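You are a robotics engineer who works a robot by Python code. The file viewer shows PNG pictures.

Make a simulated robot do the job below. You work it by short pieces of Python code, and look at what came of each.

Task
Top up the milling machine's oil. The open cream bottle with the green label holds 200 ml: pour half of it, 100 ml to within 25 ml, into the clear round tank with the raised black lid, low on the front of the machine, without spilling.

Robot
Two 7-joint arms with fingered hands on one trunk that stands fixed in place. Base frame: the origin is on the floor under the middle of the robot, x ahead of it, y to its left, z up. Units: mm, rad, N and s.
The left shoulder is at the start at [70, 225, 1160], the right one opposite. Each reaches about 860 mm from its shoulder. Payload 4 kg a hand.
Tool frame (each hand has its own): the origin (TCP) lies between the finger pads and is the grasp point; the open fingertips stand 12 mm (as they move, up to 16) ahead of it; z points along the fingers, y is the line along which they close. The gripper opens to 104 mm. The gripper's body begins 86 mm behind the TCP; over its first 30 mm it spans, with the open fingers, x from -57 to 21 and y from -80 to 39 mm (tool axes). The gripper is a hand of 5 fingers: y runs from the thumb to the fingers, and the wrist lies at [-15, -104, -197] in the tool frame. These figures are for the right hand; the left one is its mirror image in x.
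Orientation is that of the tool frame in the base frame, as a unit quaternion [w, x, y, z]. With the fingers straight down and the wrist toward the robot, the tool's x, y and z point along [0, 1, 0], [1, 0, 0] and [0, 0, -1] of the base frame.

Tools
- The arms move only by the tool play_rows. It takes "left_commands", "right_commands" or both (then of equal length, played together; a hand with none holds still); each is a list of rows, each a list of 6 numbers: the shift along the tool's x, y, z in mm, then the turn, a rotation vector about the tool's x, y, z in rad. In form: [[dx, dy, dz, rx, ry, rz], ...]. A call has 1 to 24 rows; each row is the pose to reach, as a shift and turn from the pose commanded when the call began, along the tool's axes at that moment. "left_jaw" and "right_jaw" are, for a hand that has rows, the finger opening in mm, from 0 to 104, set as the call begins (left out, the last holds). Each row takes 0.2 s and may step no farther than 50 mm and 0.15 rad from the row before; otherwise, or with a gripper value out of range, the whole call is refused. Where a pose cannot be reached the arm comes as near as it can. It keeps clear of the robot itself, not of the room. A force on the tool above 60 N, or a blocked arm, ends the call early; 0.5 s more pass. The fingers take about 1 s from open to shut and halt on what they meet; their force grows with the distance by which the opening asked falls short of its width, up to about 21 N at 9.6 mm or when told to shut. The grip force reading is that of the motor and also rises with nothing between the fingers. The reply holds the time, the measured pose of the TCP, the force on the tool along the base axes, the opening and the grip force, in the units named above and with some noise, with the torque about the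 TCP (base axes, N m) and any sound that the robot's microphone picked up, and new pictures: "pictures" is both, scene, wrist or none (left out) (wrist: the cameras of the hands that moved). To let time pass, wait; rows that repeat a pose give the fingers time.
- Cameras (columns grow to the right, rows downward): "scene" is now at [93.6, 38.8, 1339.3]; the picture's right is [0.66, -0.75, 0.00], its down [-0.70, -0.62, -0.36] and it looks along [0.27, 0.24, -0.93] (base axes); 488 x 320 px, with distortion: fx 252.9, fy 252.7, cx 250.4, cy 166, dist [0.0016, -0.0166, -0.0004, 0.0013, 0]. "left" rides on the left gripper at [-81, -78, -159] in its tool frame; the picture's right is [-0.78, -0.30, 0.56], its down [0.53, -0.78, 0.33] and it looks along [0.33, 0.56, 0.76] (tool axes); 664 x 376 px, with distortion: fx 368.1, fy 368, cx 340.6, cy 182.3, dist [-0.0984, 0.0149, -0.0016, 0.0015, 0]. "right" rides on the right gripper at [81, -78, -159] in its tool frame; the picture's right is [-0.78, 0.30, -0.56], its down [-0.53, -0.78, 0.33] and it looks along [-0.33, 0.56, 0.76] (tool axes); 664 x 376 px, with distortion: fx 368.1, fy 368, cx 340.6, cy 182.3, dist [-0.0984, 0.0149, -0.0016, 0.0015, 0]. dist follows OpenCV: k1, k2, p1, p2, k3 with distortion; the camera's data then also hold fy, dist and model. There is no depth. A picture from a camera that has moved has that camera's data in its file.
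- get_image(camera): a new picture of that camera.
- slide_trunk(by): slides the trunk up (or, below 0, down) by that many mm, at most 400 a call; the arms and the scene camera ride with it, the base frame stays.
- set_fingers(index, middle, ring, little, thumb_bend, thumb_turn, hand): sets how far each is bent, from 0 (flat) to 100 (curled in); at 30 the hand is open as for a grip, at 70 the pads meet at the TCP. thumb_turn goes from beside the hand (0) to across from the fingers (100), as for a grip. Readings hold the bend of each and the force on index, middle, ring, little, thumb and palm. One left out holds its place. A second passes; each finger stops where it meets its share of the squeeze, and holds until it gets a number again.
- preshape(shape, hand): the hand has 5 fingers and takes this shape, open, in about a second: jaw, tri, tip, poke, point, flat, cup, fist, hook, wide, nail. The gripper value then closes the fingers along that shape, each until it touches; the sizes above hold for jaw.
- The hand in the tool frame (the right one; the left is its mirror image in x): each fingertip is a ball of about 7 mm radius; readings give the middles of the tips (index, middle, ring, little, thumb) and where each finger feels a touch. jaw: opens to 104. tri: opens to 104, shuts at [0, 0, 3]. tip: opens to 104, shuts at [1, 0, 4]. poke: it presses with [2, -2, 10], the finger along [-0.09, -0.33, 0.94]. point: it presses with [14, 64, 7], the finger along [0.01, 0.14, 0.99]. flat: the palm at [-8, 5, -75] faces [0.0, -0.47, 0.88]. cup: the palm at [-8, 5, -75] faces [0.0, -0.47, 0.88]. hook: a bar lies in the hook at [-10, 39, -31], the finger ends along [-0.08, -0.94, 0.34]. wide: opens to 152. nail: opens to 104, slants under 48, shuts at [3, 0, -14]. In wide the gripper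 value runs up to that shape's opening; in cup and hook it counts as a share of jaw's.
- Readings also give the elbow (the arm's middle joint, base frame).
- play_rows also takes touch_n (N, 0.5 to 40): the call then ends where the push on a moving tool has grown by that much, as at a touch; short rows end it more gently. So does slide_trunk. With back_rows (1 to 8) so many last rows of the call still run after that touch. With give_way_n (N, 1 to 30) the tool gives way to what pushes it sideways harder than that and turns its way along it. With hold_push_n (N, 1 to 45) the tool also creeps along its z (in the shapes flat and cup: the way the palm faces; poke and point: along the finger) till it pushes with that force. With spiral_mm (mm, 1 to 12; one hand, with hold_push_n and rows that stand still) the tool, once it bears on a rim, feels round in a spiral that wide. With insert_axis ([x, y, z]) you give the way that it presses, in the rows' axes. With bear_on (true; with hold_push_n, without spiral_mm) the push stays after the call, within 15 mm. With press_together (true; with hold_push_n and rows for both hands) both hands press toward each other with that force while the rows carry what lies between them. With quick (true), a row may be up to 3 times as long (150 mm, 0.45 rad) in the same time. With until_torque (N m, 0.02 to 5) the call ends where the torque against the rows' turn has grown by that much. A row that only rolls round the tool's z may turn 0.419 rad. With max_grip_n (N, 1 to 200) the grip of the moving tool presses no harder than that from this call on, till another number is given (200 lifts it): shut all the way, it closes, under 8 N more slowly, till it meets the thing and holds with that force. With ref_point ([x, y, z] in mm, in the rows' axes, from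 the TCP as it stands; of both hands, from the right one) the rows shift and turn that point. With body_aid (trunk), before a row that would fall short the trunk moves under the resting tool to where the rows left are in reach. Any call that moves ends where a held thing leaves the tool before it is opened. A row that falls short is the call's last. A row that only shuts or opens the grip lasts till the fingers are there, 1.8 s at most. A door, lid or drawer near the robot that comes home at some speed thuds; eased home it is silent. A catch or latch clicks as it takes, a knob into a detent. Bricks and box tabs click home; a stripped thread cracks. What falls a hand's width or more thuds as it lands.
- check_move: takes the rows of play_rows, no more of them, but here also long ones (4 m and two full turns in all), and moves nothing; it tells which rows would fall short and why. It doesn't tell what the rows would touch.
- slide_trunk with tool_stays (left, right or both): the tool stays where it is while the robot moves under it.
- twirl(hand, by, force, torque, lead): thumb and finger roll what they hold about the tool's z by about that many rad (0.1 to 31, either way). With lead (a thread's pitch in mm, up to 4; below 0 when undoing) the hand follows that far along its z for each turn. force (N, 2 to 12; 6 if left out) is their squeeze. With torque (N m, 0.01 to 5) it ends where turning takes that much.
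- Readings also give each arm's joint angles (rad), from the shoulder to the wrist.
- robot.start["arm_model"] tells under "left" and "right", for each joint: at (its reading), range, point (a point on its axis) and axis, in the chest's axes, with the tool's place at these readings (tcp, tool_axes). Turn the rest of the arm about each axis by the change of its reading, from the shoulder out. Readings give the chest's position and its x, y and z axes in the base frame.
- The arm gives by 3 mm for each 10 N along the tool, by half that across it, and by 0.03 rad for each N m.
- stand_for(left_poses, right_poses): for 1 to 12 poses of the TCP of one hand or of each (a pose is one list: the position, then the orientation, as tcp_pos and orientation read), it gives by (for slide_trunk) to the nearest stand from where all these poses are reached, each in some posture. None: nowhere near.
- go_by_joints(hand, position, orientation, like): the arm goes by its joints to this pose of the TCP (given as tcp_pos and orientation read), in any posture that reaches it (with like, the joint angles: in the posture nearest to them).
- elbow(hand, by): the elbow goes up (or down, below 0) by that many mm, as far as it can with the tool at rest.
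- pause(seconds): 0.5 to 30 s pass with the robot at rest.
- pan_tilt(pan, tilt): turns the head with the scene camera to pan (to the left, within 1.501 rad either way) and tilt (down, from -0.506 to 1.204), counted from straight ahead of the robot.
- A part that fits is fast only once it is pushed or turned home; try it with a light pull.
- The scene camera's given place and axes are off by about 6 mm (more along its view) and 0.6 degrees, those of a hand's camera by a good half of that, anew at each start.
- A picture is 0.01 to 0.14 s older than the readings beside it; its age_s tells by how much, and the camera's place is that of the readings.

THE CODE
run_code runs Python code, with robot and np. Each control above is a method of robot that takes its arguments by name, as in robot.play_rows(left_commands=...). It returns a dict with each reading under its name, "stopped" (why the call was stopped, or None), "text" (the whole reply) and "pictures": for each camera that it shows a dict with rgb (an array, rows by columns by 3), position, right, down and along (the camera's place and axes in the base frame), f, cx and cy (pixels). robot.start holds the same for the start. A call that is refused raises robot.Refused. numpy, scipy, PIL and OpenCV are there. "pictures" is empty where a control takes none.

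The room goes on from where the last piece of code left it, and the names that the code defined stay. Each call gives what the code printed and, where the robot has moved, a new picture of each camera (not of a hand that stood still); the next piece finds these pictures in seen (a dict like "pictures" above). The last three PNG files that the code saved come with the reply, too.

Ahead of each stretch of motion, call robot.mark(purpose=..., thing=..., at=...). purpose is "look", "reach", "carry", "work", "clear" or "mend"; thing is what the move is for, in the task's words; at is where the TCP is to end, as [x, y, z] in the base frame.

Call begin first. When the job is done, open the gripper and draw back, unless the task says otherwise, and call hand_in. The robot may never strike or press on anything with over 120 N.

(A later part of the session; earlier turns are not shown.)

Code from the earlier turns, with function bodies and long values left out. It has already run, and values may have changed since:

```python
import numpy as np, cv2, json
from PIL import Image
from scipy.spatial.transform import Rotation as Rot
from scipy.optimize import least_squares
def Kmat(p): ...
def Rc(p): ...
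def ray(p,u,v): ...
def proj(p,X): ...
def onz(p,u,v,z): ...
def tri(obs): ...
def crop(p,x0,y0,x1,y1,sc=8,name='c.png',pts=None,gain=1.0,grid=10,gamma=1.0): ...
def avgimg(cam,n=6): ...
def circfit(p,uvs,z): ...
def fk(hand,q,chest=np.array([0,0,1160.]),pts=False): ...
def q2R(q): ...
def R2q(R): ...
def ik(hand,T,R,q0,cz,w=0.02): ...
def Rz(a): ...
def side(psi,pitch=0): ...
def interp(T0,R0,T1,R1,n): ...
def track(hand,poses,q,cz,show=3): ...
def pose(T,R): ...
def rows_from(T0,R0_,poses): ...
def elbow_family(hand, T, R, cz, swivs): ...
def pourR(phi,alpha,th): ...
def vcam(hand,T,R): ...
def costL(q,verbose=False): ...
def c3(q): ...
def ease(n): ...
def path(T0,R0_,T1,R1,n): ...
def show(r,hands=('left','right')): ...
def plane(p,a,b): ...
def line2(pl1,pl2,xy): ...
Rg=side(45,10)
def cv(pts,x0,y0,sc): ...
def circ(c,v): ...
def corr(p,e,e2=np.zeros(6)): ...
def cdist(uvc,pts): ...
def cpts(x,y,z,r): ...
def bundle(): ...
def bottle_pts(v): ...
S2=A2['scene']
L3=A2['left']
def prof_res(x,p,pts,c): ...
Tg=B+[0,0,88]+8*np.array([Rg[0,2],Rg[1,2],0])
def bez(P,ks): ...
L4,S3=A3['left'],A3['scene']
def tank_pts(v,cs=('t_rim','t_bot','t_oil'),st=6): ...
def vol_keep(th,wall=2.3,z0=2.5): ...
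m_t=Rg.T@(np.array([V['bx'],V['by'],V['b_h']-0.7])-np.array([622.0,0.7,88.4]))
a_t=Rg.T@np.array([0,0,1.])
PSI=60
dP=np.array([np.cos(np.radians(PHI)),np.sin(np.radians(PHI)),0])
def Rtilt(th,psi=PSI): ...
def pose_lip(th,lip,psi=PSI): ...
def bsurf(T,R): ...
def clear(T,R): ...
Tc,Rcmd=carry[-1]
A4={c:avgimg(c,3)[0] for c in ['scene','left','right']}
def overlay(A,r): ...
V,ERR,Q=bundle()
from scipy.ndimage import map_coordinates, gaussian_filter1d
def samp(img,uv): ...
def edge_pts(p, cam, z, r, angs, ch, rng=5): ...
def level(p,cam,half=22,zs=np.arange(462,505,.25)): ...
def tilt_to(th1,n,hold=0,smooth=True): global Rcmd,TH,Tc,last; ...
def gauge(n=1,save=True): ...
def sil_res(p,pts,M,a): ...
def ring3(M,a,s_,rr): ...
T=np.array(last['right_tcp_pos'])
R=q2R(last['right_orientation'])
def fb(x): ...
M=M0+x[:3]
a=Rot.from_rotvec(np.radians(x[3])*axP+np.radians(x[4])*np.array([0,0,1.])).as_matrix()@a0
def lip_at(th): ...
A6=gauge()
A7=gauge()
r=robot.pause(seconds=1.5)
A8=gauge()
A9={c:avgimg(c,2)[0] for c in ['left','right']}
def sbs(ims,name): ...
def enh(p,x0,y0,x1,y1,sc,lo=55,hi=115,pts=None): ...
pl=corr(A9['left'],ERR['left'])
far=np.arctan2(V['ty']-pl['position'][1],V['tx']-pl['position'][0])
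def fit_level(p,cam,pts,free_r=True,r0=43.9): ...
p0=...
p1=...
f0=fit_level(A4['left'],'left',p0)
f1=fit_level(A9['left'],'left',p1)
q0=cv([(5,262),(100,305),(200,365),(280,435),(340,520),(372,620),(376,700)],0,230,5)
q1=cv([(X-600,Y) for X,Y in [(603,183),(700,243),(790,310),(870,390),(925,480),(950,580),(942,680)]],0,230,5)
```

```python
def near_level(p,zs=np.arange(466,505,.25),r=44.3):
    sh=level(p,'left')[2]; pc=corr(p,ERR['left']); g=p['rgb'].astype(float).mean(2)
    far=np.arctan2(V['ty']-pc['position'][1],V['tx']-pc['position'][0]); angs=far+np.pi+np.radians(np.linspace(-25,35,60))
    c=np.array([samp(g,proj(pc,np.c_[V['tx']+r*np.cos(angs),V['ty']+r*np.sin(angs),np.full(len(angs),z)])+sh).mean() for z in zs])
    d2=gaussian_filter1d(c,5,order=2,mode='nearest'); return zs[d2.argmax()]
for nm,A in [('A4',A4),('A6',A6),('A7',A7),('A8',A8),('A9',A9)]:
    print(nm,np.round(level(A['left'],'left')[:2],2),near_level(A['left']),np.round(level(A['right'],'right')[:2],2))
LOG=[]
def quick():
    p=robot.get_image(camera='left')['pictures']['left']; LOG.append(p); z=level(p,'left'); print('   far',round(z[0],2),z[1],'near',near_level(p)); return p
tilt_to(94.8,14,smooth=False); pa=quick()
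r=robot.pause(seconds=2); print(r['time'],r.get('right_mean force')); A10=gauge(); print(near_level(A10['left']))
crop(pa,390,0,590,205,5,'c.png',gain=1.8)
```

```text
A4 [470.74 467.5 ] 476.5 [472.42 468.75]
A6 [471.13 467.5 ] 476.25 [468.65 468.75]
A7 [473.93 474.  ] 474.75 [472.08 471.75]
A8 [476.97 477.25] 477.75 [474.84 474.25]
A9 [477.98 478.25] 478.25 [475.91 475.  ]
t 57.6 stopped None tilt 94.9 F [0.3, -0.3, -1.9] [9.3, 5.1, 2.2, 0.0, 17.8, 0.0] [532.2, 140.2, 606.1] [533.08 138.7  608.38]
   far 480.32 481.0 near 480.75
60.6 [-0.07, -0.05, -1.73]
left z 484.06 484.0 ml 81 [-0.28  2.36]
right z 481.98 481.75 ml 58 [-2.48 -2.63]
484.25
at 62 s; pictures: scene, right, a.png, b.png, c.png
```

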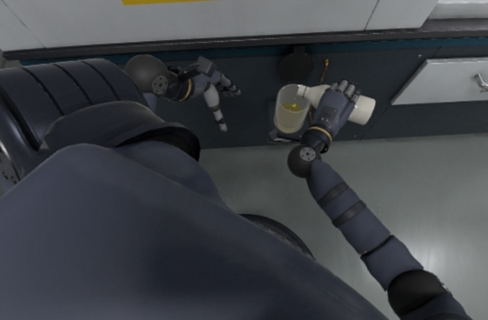

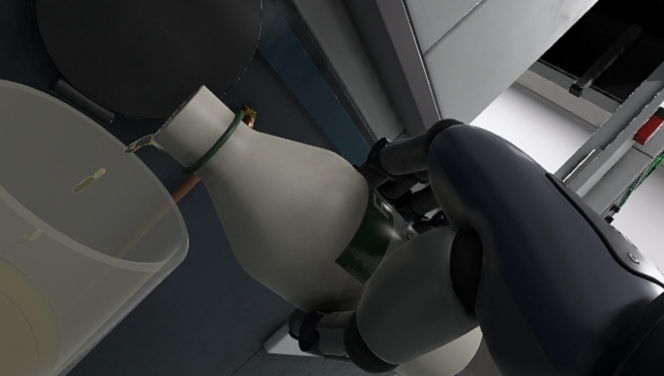

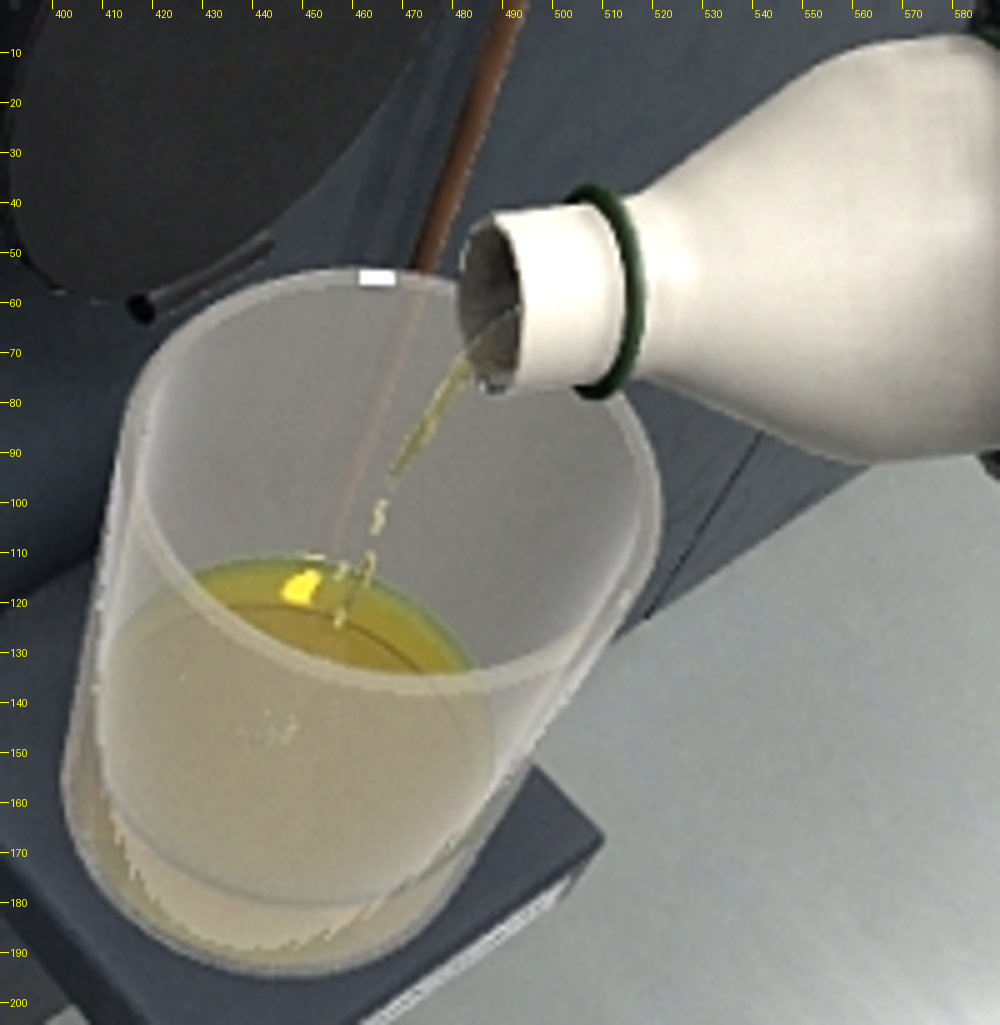

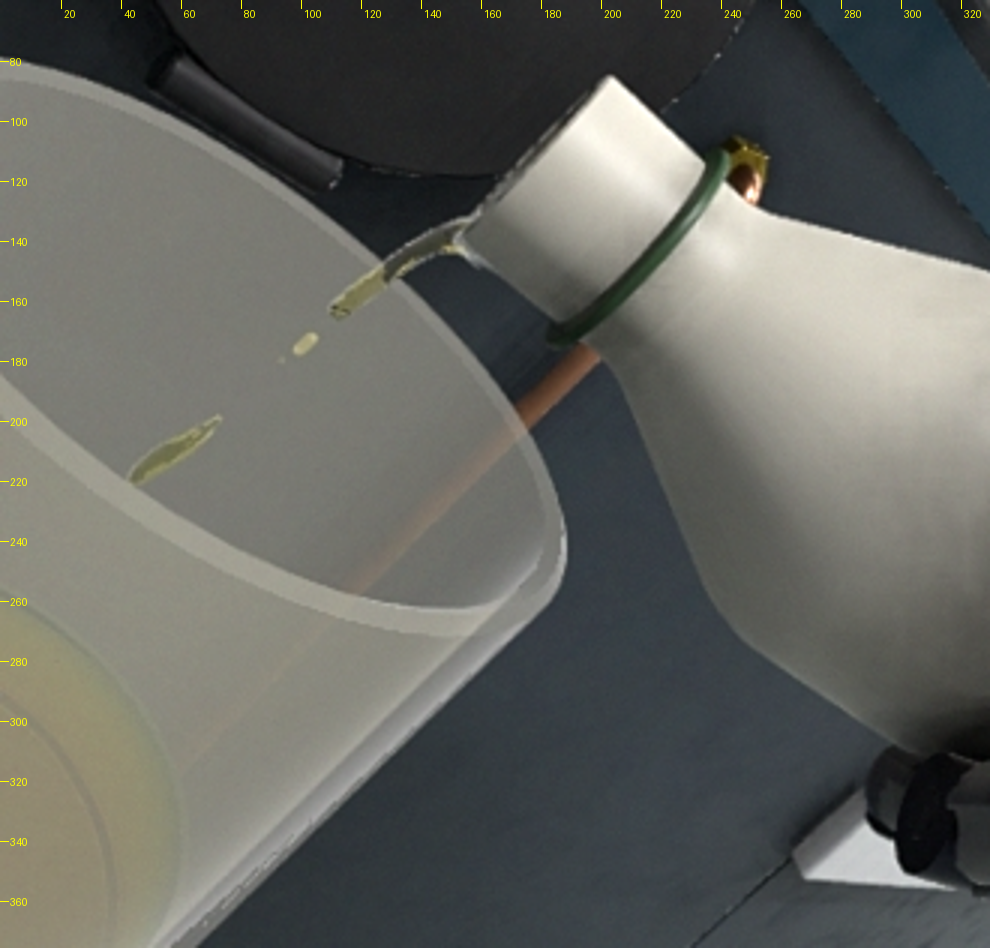

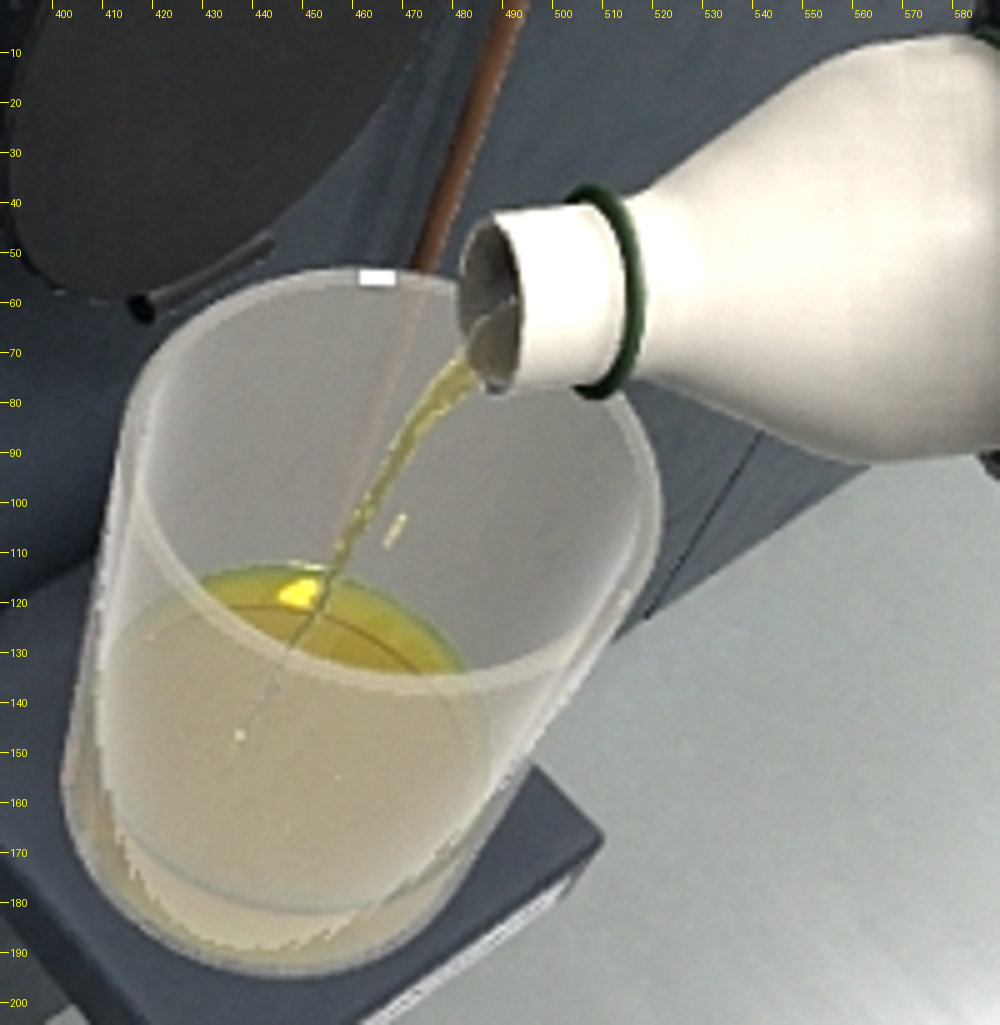

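```python
ZERO=473.6; KML=6.15
def ml_now():
    p=robot.get_image(camera='left')['pictures']['left']; LOG.append(p); z=level(p,'left'); zn=near_level(p)
    zz=np.median([z[0],z[1],zn]); ml=(zz-ZERO)*KML; print('   far',round(z[0],2),z[1],'near',zn,'ml',round(ml,1)); return ml
ml=ml_now()
if ml<92:
    tilt_to(96.8,7,smooth=False)
    for i in range(10):
        ml=ml_now()
        if ml>=95: break
        r=robot.pause(seconds=0.5); print(r['time'])
if ml>=92: tilt_to(72,10,hold=2)
A11=gauge(3); print(near_level(A11['left']))
```

```text
far 485.94 486.5 near 486.25 ml 77.8
t 68.3 stopped None tilt 96.58 F [0.1, 0.7, -2.0] [9.2, 5.0, 2.1, 0.0, 17.6, 0.1] [532.9, 140.0, 611.2] [532.91 139.23 611.73]
   far 486.43 487.0 near 486.75 ml 80.9
69.8
   far 488.09 488.75 near 488.5 ml 91.6
71.2
   far 488.57 489.0 near 489.0 ml 94.7
72.8
   far 488.88 489.5 near 489.5 ml 97.8
t 76.2 stopped None tilt 71.83 F [0.31, -0.06, -1.29] [9.1, 5.2, 2.3, 0.1, 17.5, 0.0] [532.3, 141.7, 587.4] [532.47 140.6  588.2 ]
left z 485.79 485.0 ml 91 [-0.31  2.37]
right z 488.31 487.25 ml 96 [-1.23 -0.08]
493.25
at 76 s; pictures: scene, right, a.png, b.png
```

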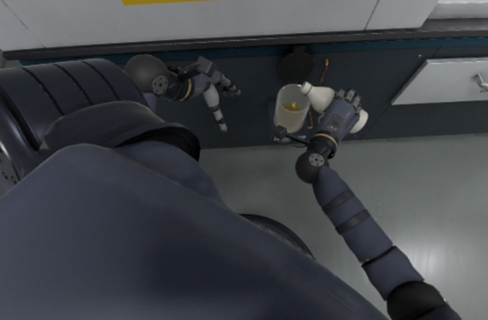

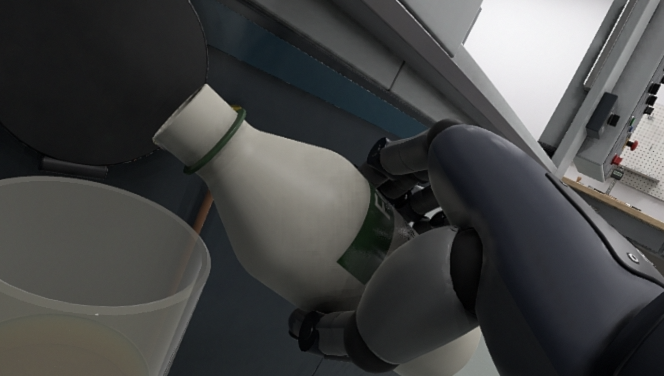

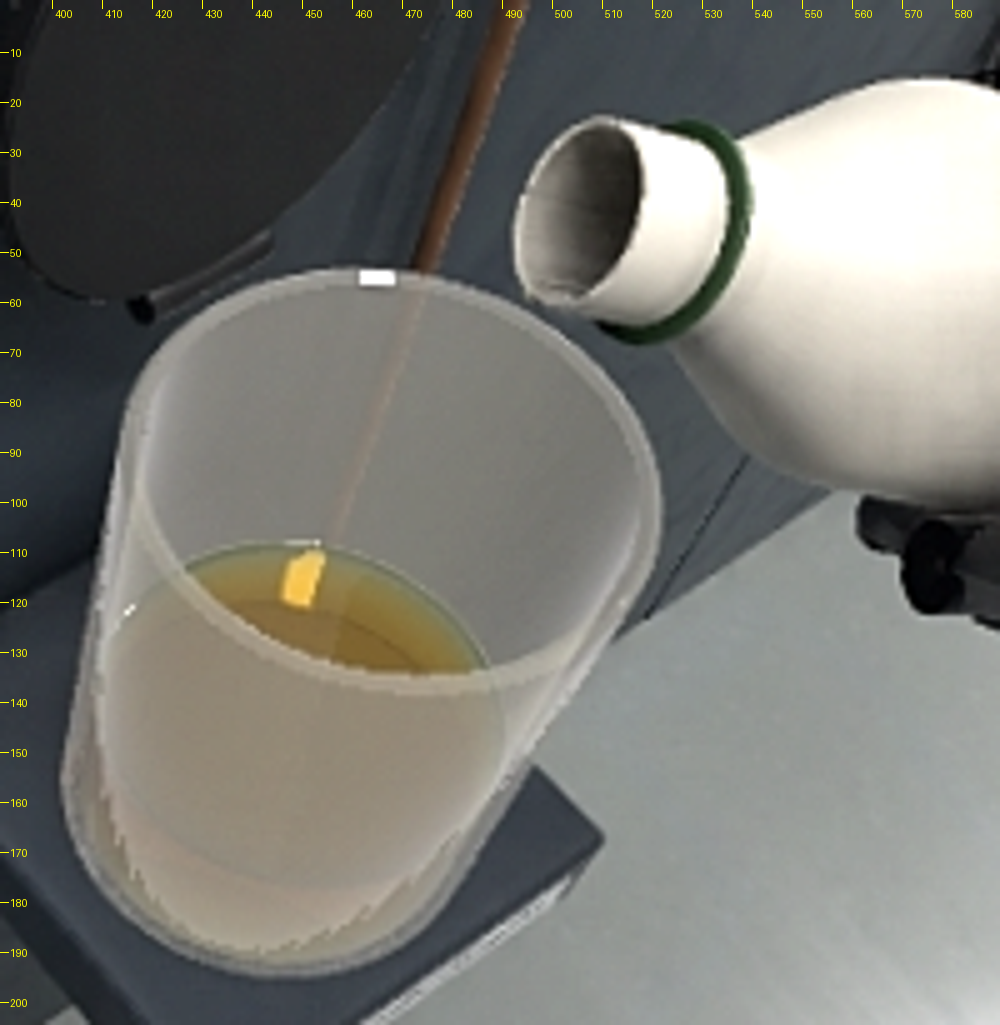

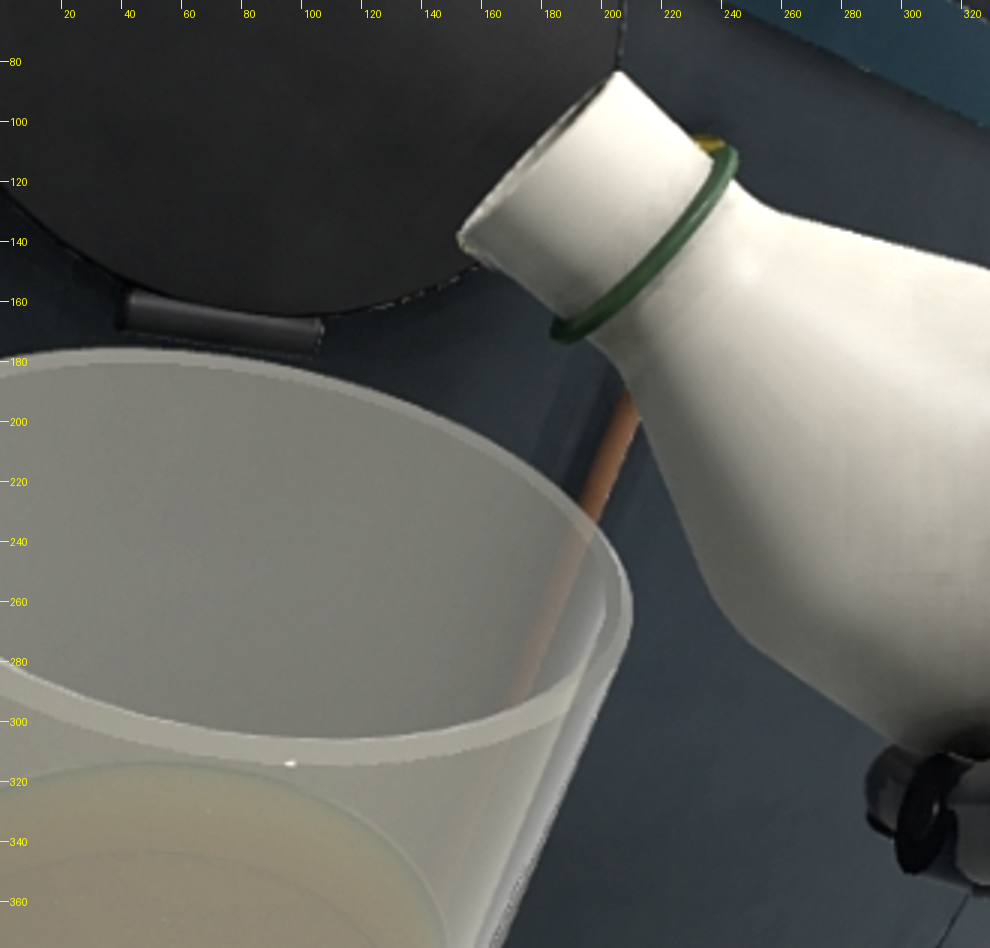

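```python
a_t2=R.T@a; m_t2=R.T@(M-T); print(a_t2,m_t2)   # from the fit at 82 degrees
def rmin(u,v):
    c=np.cross(u,v); n=np.linalg.norm(c); return Rot.from_rotvec(c/n*np.arctan2(n,u@v)).as_matrix()
Rpl=Rg@rmin(a_t,a_t2).T; base_t=m_t2-186.5*a_t2
B=np.array([V['bx'],V['by'],0.]); Tpl=B-Rpl@base_t; print('place',Tpl,Rpl@a_t2,'was',Tg)
Tend=Tpl+[0,0,400+15]
n=24; kk=np.arange(1,n+1)/n; ks=3*kk**2-2*kk**3
lipS=lip_at(72); lipE=Tend+Rpl@m_t+12.1*dP
lips=bez([lipS,lipS-45*dP+[0,0,45],lipE+(lipS-lipE)*.25+[-10,0,50],lipE],ks)
back=[]
rvc=Rot.from_matrix(Rg.T@Rpl).as_rotvec()
for k,l in zip(ks,lips):
    j=1-k; th=72*(0.35*j+0.65*j*j); T_,R_=pose_lip(th,l,45+(PSI-45)*j)
    R2_=R_@Rot.from_rotvec(rvc*k).as_matrix(); back.append((T_+(R_-R2_)@m_t,R2_))
print(back[-1][0],Tend,np.min([clear(*p) for p in back],0))
rows=rows_from(Tc,Rcmd,back); c=robot.check_move(right_commands=rows); print(c['text'])
if c['text'].startswith('every row') and np.min([clear(*p) for p in back])>9:
    robot.mark(purpose='carry',thing='cream oil bottle back to its place',at=[float(v) for v in Tpl])
    r=robot.play_rows(right_commands=rows); show(r,['right']); last=r; Tc,Rcmd=back[-1]
    A12={c:avgimg(c,4)[0] for c in ['scene','left','right']}
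    sbs([crop(p,390,40,530,205,5,None,gain=1.9) for p in [L4,A12['left']]],'a.png')
    crop(A12['right'],135,75,425,335,4,'b.png',gain=2.0,grid=10)
    print(level(L4,'left')[:2],near_level(L4),level(A12['left'],'left')[:2],near_level(A12['left']))
```

```text
[ 0.98  0.04 -0.2 ] [ 97.46   3.61 -31.42]
place [623.72   2.38  84.62] [-0.  0.  1.] was [622.06   0.3   88.  ]
[623.72   2.38 499.62] [623.72   2.38 499.62] [14. 96. 42. 51. 99. 63.]
every row is in reach
right fingertips at the last pose, as now bent (base frame): [[651.0, -17.0, 505.0], [649.0, -20.0, 489.0], [646.0, -27.0, 473.0], [638.0, -40.0, 462.0], [601.0, 30.0, 499.0]]
stopped: None t 81.2
  right tcp_pos [622.6, 3.3, 499.2]
  right orientation [-0.224, 0.713, 0.311, 0.587]
  right ft_force [-1.0, -0.6, -0.6]
  right torque [0.0, -0.01, 0.0]
  right finger_gap 51.8
  right finger_force 18.4
  right finger forces [9.3, 5.2, 2.5, 0.1, 17.1, 0.1]
  right joint angles [0.445, 0.117, -1.121, 0.915, 1.721, 0.735, 0.426]
  right elbow [219.2, -245.8, 683.6]
  chest [-0.0, -0.2, 977.1]
(np.float64(469.45047267363725), np.float64(465.75)) 474.25 (np.float64(485.2134790552943), np.float64(484.25)) 492.75
at 81 s; pictures: scene, right, a.png, b.png
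```

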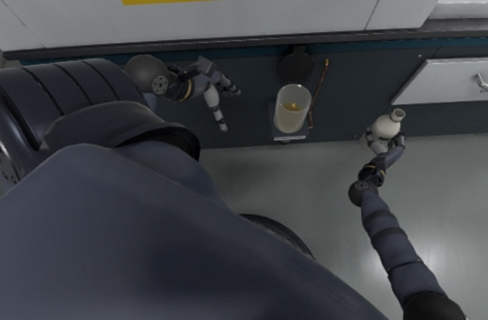

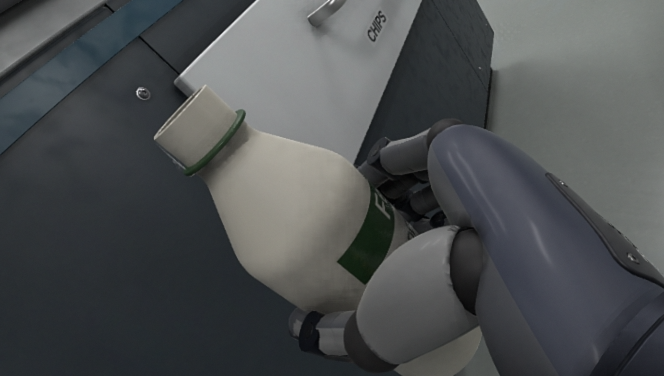

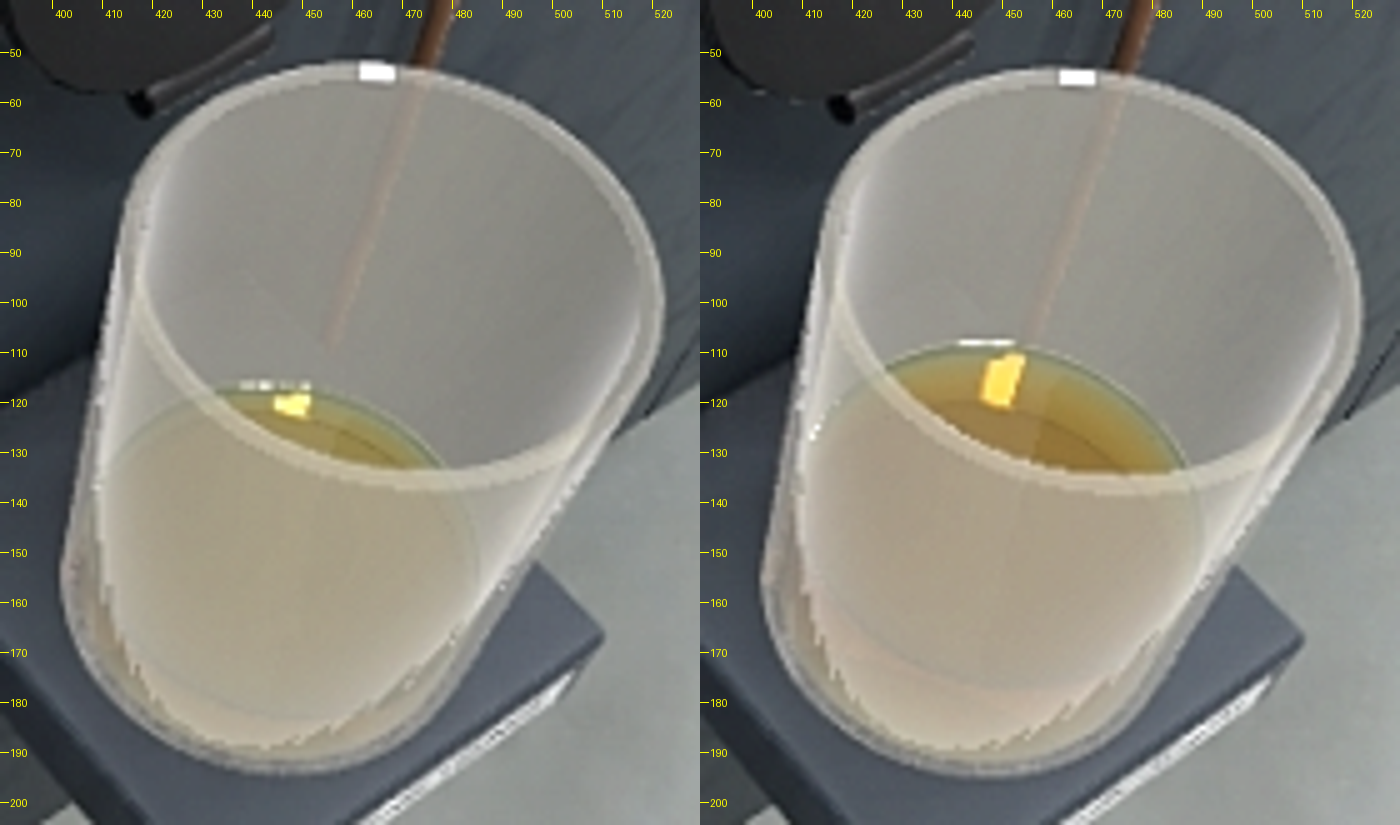

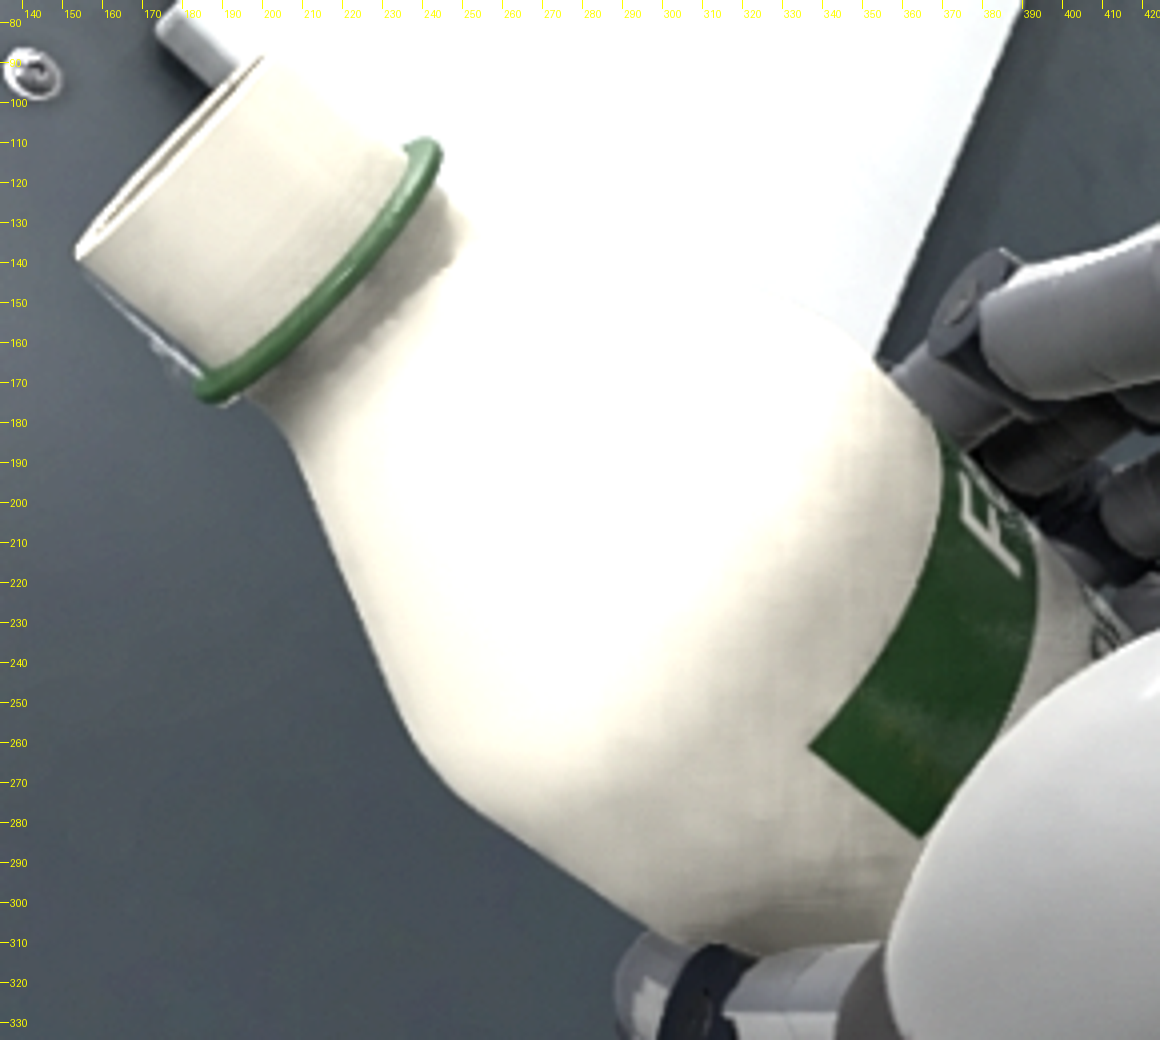

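```python
r=robot.slide_trunk(by=-400); show(r,['right']); last=r; Tc=Tc+[0,0,-400.]
A13={c:avgimg(c,3)[0] for c in ['scene','left','right']}
sbs([crop(p,570,20,664,170,6,None,gain=2.2) for p in [L3,A13['left']]],'a.png')
sbs([crop(p,345,100,420,170,8,None,gain=1.6) for p in [S2,A13['scene']]],'b.png')
```

```text
stopped: None t 86.5
  right tcp_pos [623.2, 2.0, 100.1]
  right orientation [-0.226, 0.71, 0.31, 0.59]
  right ft_force [-0.4, 0.5, -2.0]
  right torque [0.02, -0.01, 0.02]
  right finger_gap 50.9
  right finger_force 18.1
  right finger forces [10.5, 6.0, 2.2, 0.1, 18.6, 0.0]
  right joint angles [0.454, 0.122, -1.145, 0.909, 1.726, 0.749, 0.447]
  right elbow [219.6, -245.6, 288.4]
  chest [-0.4, -0.6, 577.5]
at 86 s; pictures: scene, right, left, a.png, b.png
```

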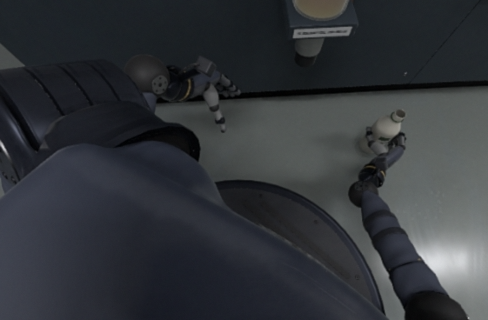

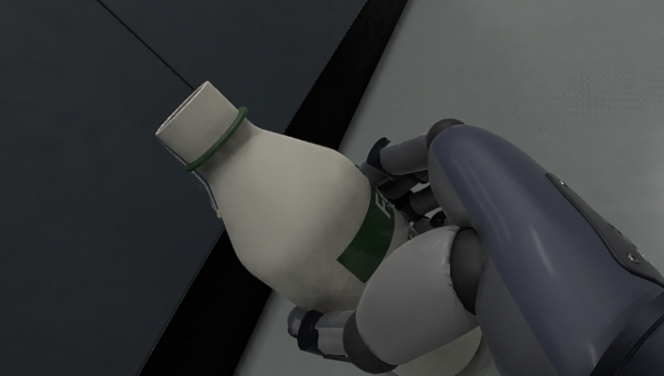

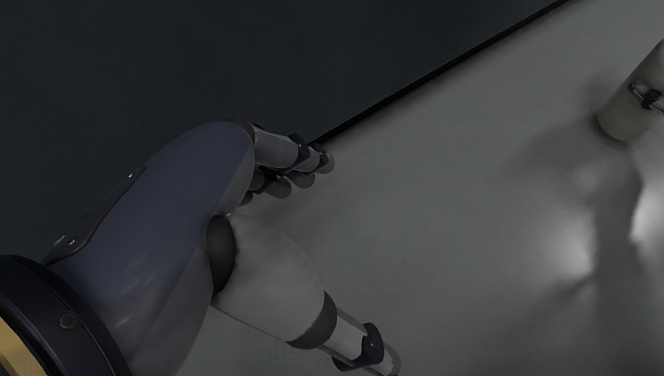

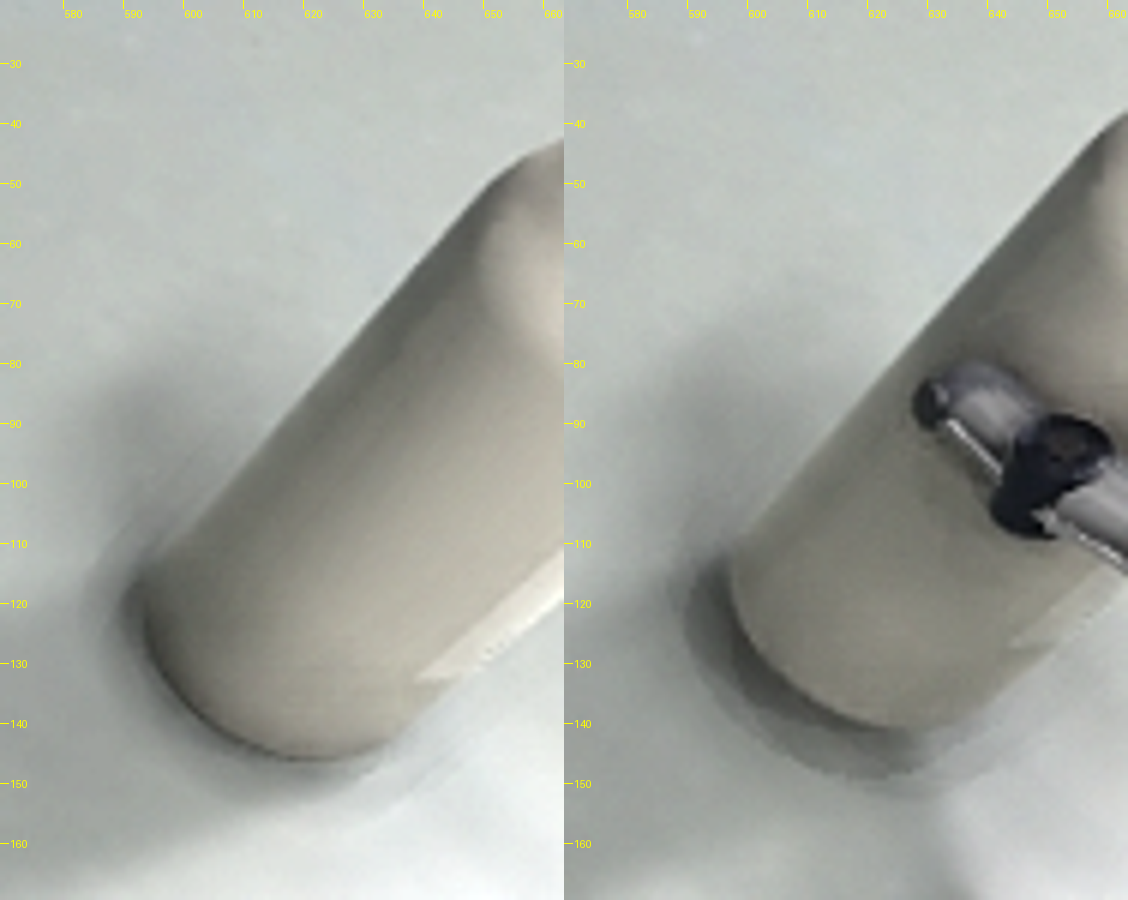

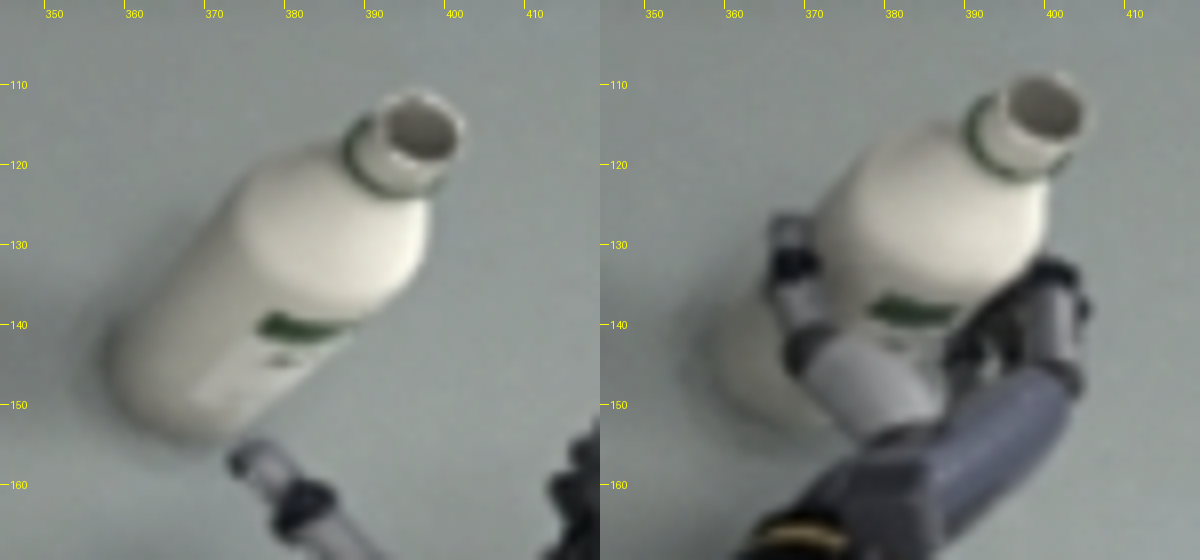

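```python
ps=[(Tc+[0,0,-d],Rcmd) for d in [3,6,8,10,11.5,13,14.5,16]]
r=robot.play_rows(right_commands=rows_from(Tc,Rcmd,ps),touch_n=2.0); print(r['text'].split('\n')[0]); show(r,['right']); last=r
A14={c:avgimg(c,2)[0] for c in ['left']}
sbs([crop(p,570,20,664,170,6,None,gain=2.2) for p in [L3,A14['left']]],'a.png')
```

```text
time: 88.6
stopped: stopped in row 8 (right hand): the force on the tool changed by as much as was asked; the commanded pose now lies on the row's line, as far along as the tool got t 88.6
  right tcp_pos [622.5, 2.9, 86.6]
  right orientation [-0.225, 0.711, 0.31, 0.59]
  right ft_force [0.2, -0.3, 0.0]
  right torque [-0.01, -0.02, -0.01]
  right finger_gap 50.9
  right finger_force 17.8
  right finger forces [9.8, 6.1, 2.2, 0.1, 17.8, 0.0]
  right joint angles [0.468, 0.089, -1.166, 0.819, 1.676, 0.757, 0.531]
  right elbow [224.7, -233.4, 286.8]
  chest [-0.5, -0.6, 577.6]
at 89 s; pictures: scene, right, a.png
```

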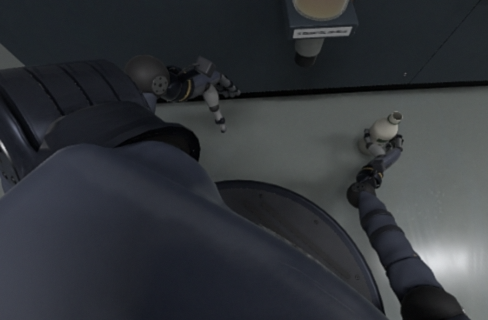

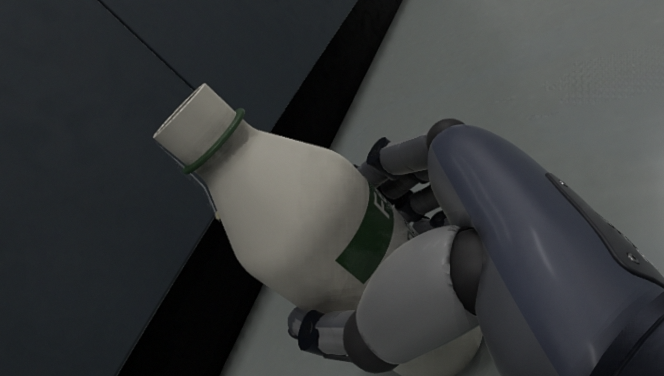

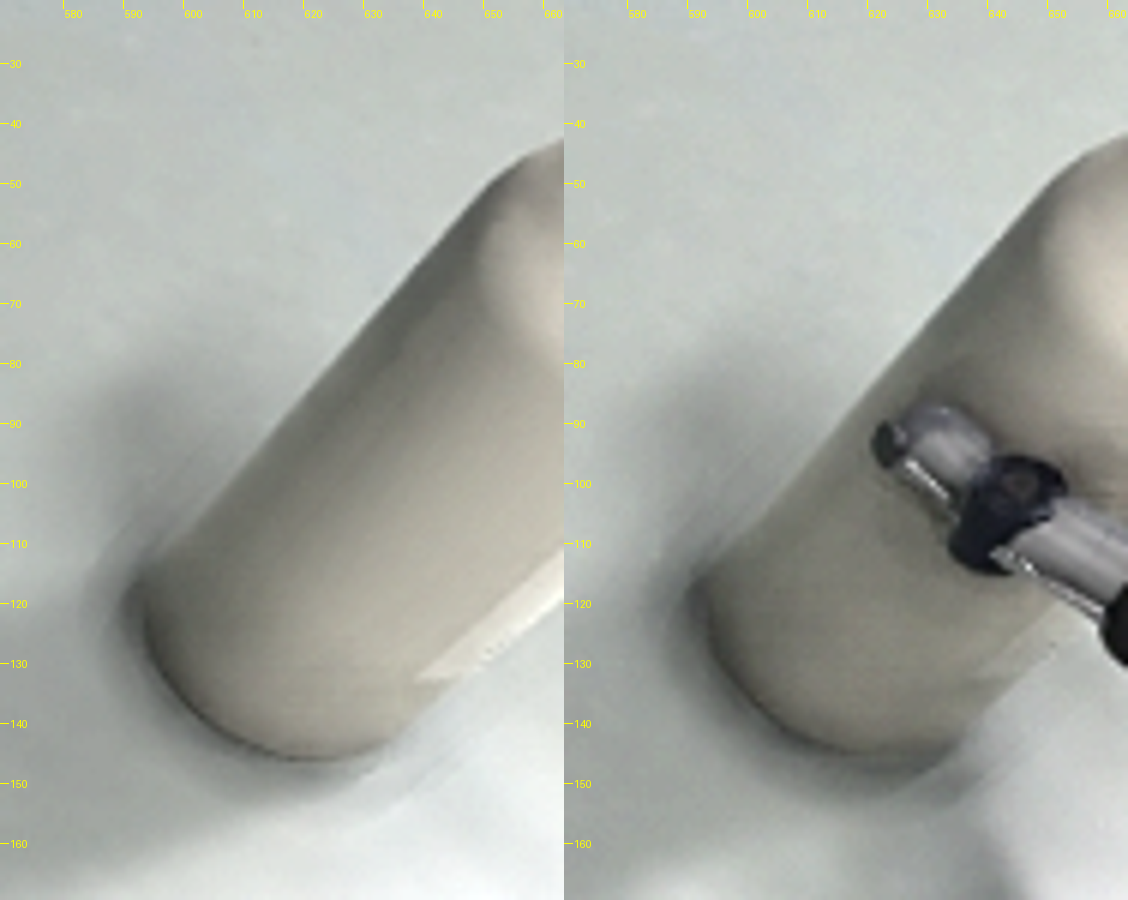

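```python
Tc=np.array(last['right_tcp_pos']); zh=np.array([Rcmd[0,2],Rcmd[1,2],0]); zh/=np.linalg.norm(zh)
Tout=Tc-135*zh+[0,0,110]
kk=np.arange(1,11)/10; ks=3*kk**2-2*kk**3
ps=[(T_,Rcmd) for T_ in bez([Tc,Tc-95*zh+[0,0,10],Tout],ks)]
rows=rows_from(Tc,Rcmd,ps); c=robot.check_move(right_commands=rows); print(c['text'])
robot.mark(purpose='clear',thing='cream oil bottle',at=[float(v) for v in Tout])
r=robot.play_rows(right_commands=[[0,0,0,0,0,0]],right_jaw=104); print(r['right_finger_gap'],r['right_finger forces'])
if r['right_finger_gap']>95 and c['text'].startswith('every row'):
    r=robot.play_rows(right_commands=rows); show(r,['right']); last=r
A15={c:avgimg(c,3)[0] for c in ['scene','left','right']}
sbs([crop(p,270,0,430,190,4,None,gain=1.6) for p in [S2,A15['scene']]],'a.png')
sbs([crop(p,520,0,664,250,4,None,gain=2.0) for p in [L3,A15['left']]],'b.png')
```

```text
every row is in reach
right fingertips at the last pose, as now bent (base frame): [[554.0, -112.0, 203.0], [552.0, -115.0, 187.0], [549.0, -123.0, 171.0], [541.0, -135.0, 160.0], [504.0, -65.0, 197.0]]
97.4 [0.1, 0.0, 0.0, 0.1, 0.0, 0.0]
stopped: None t 96.3
  right tcp_pos [526.5, -92.5, 196.8]
  right orientation [-0.226, 0.711, 0.309, 0.59]
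  right ft_force [0.5, 0.6, 0.4]
  right torque [0.01, 0.01, 0.0]
  right finger_gap 97.4
  right finger_force 0.0
  right finger forces [0.0, 0.1, 0.0, 0.0, 0.1, 0.1]
  right joint angles [0.188, 0.593, -1.019, 1.754, 2.03, 0.82, 0.01]
  right elbow [132.0, -393.8, 303.7]
  chest [-0.5, -0.7, 577.5]
at 100 s; pictures: scene, right, a.png, b.png
```

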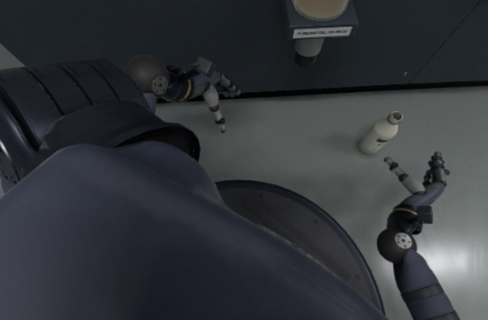

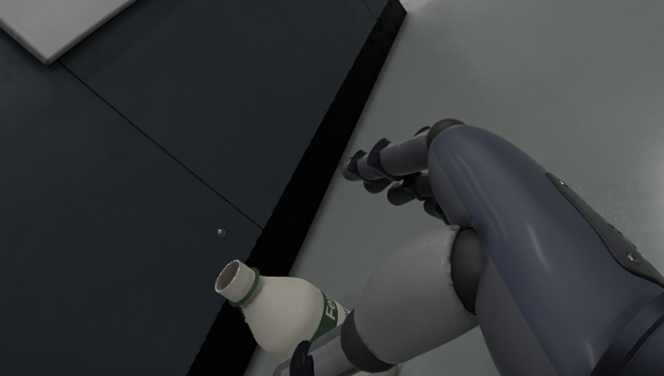

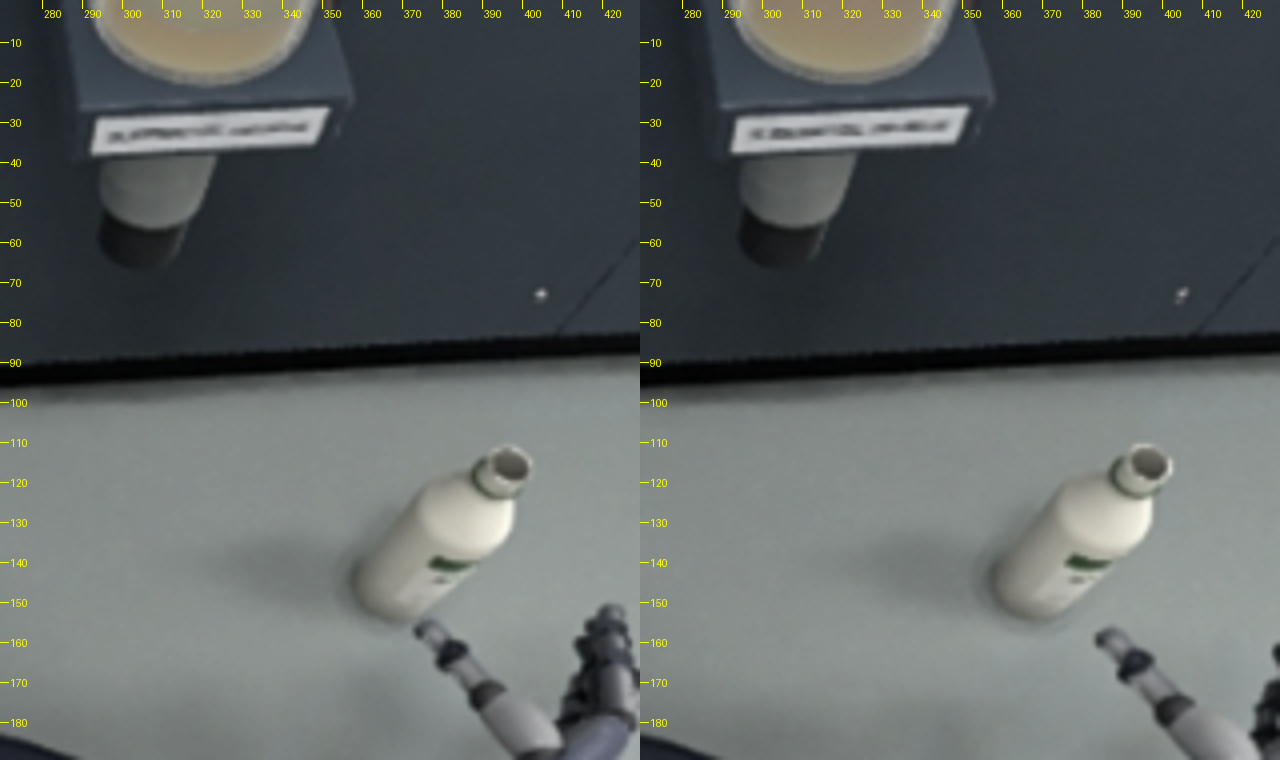

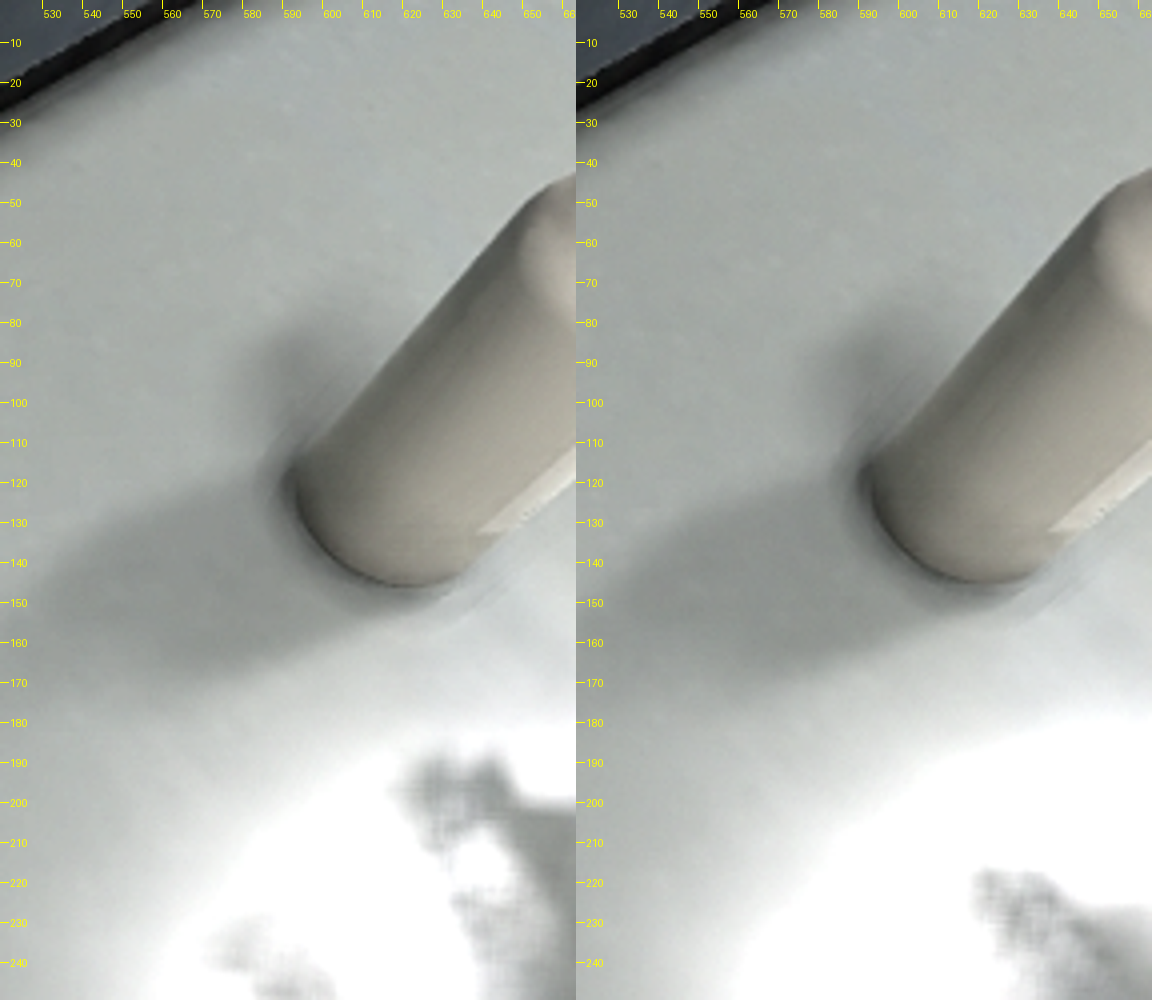

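Request:
hand_in()

```text
Handed in.
```

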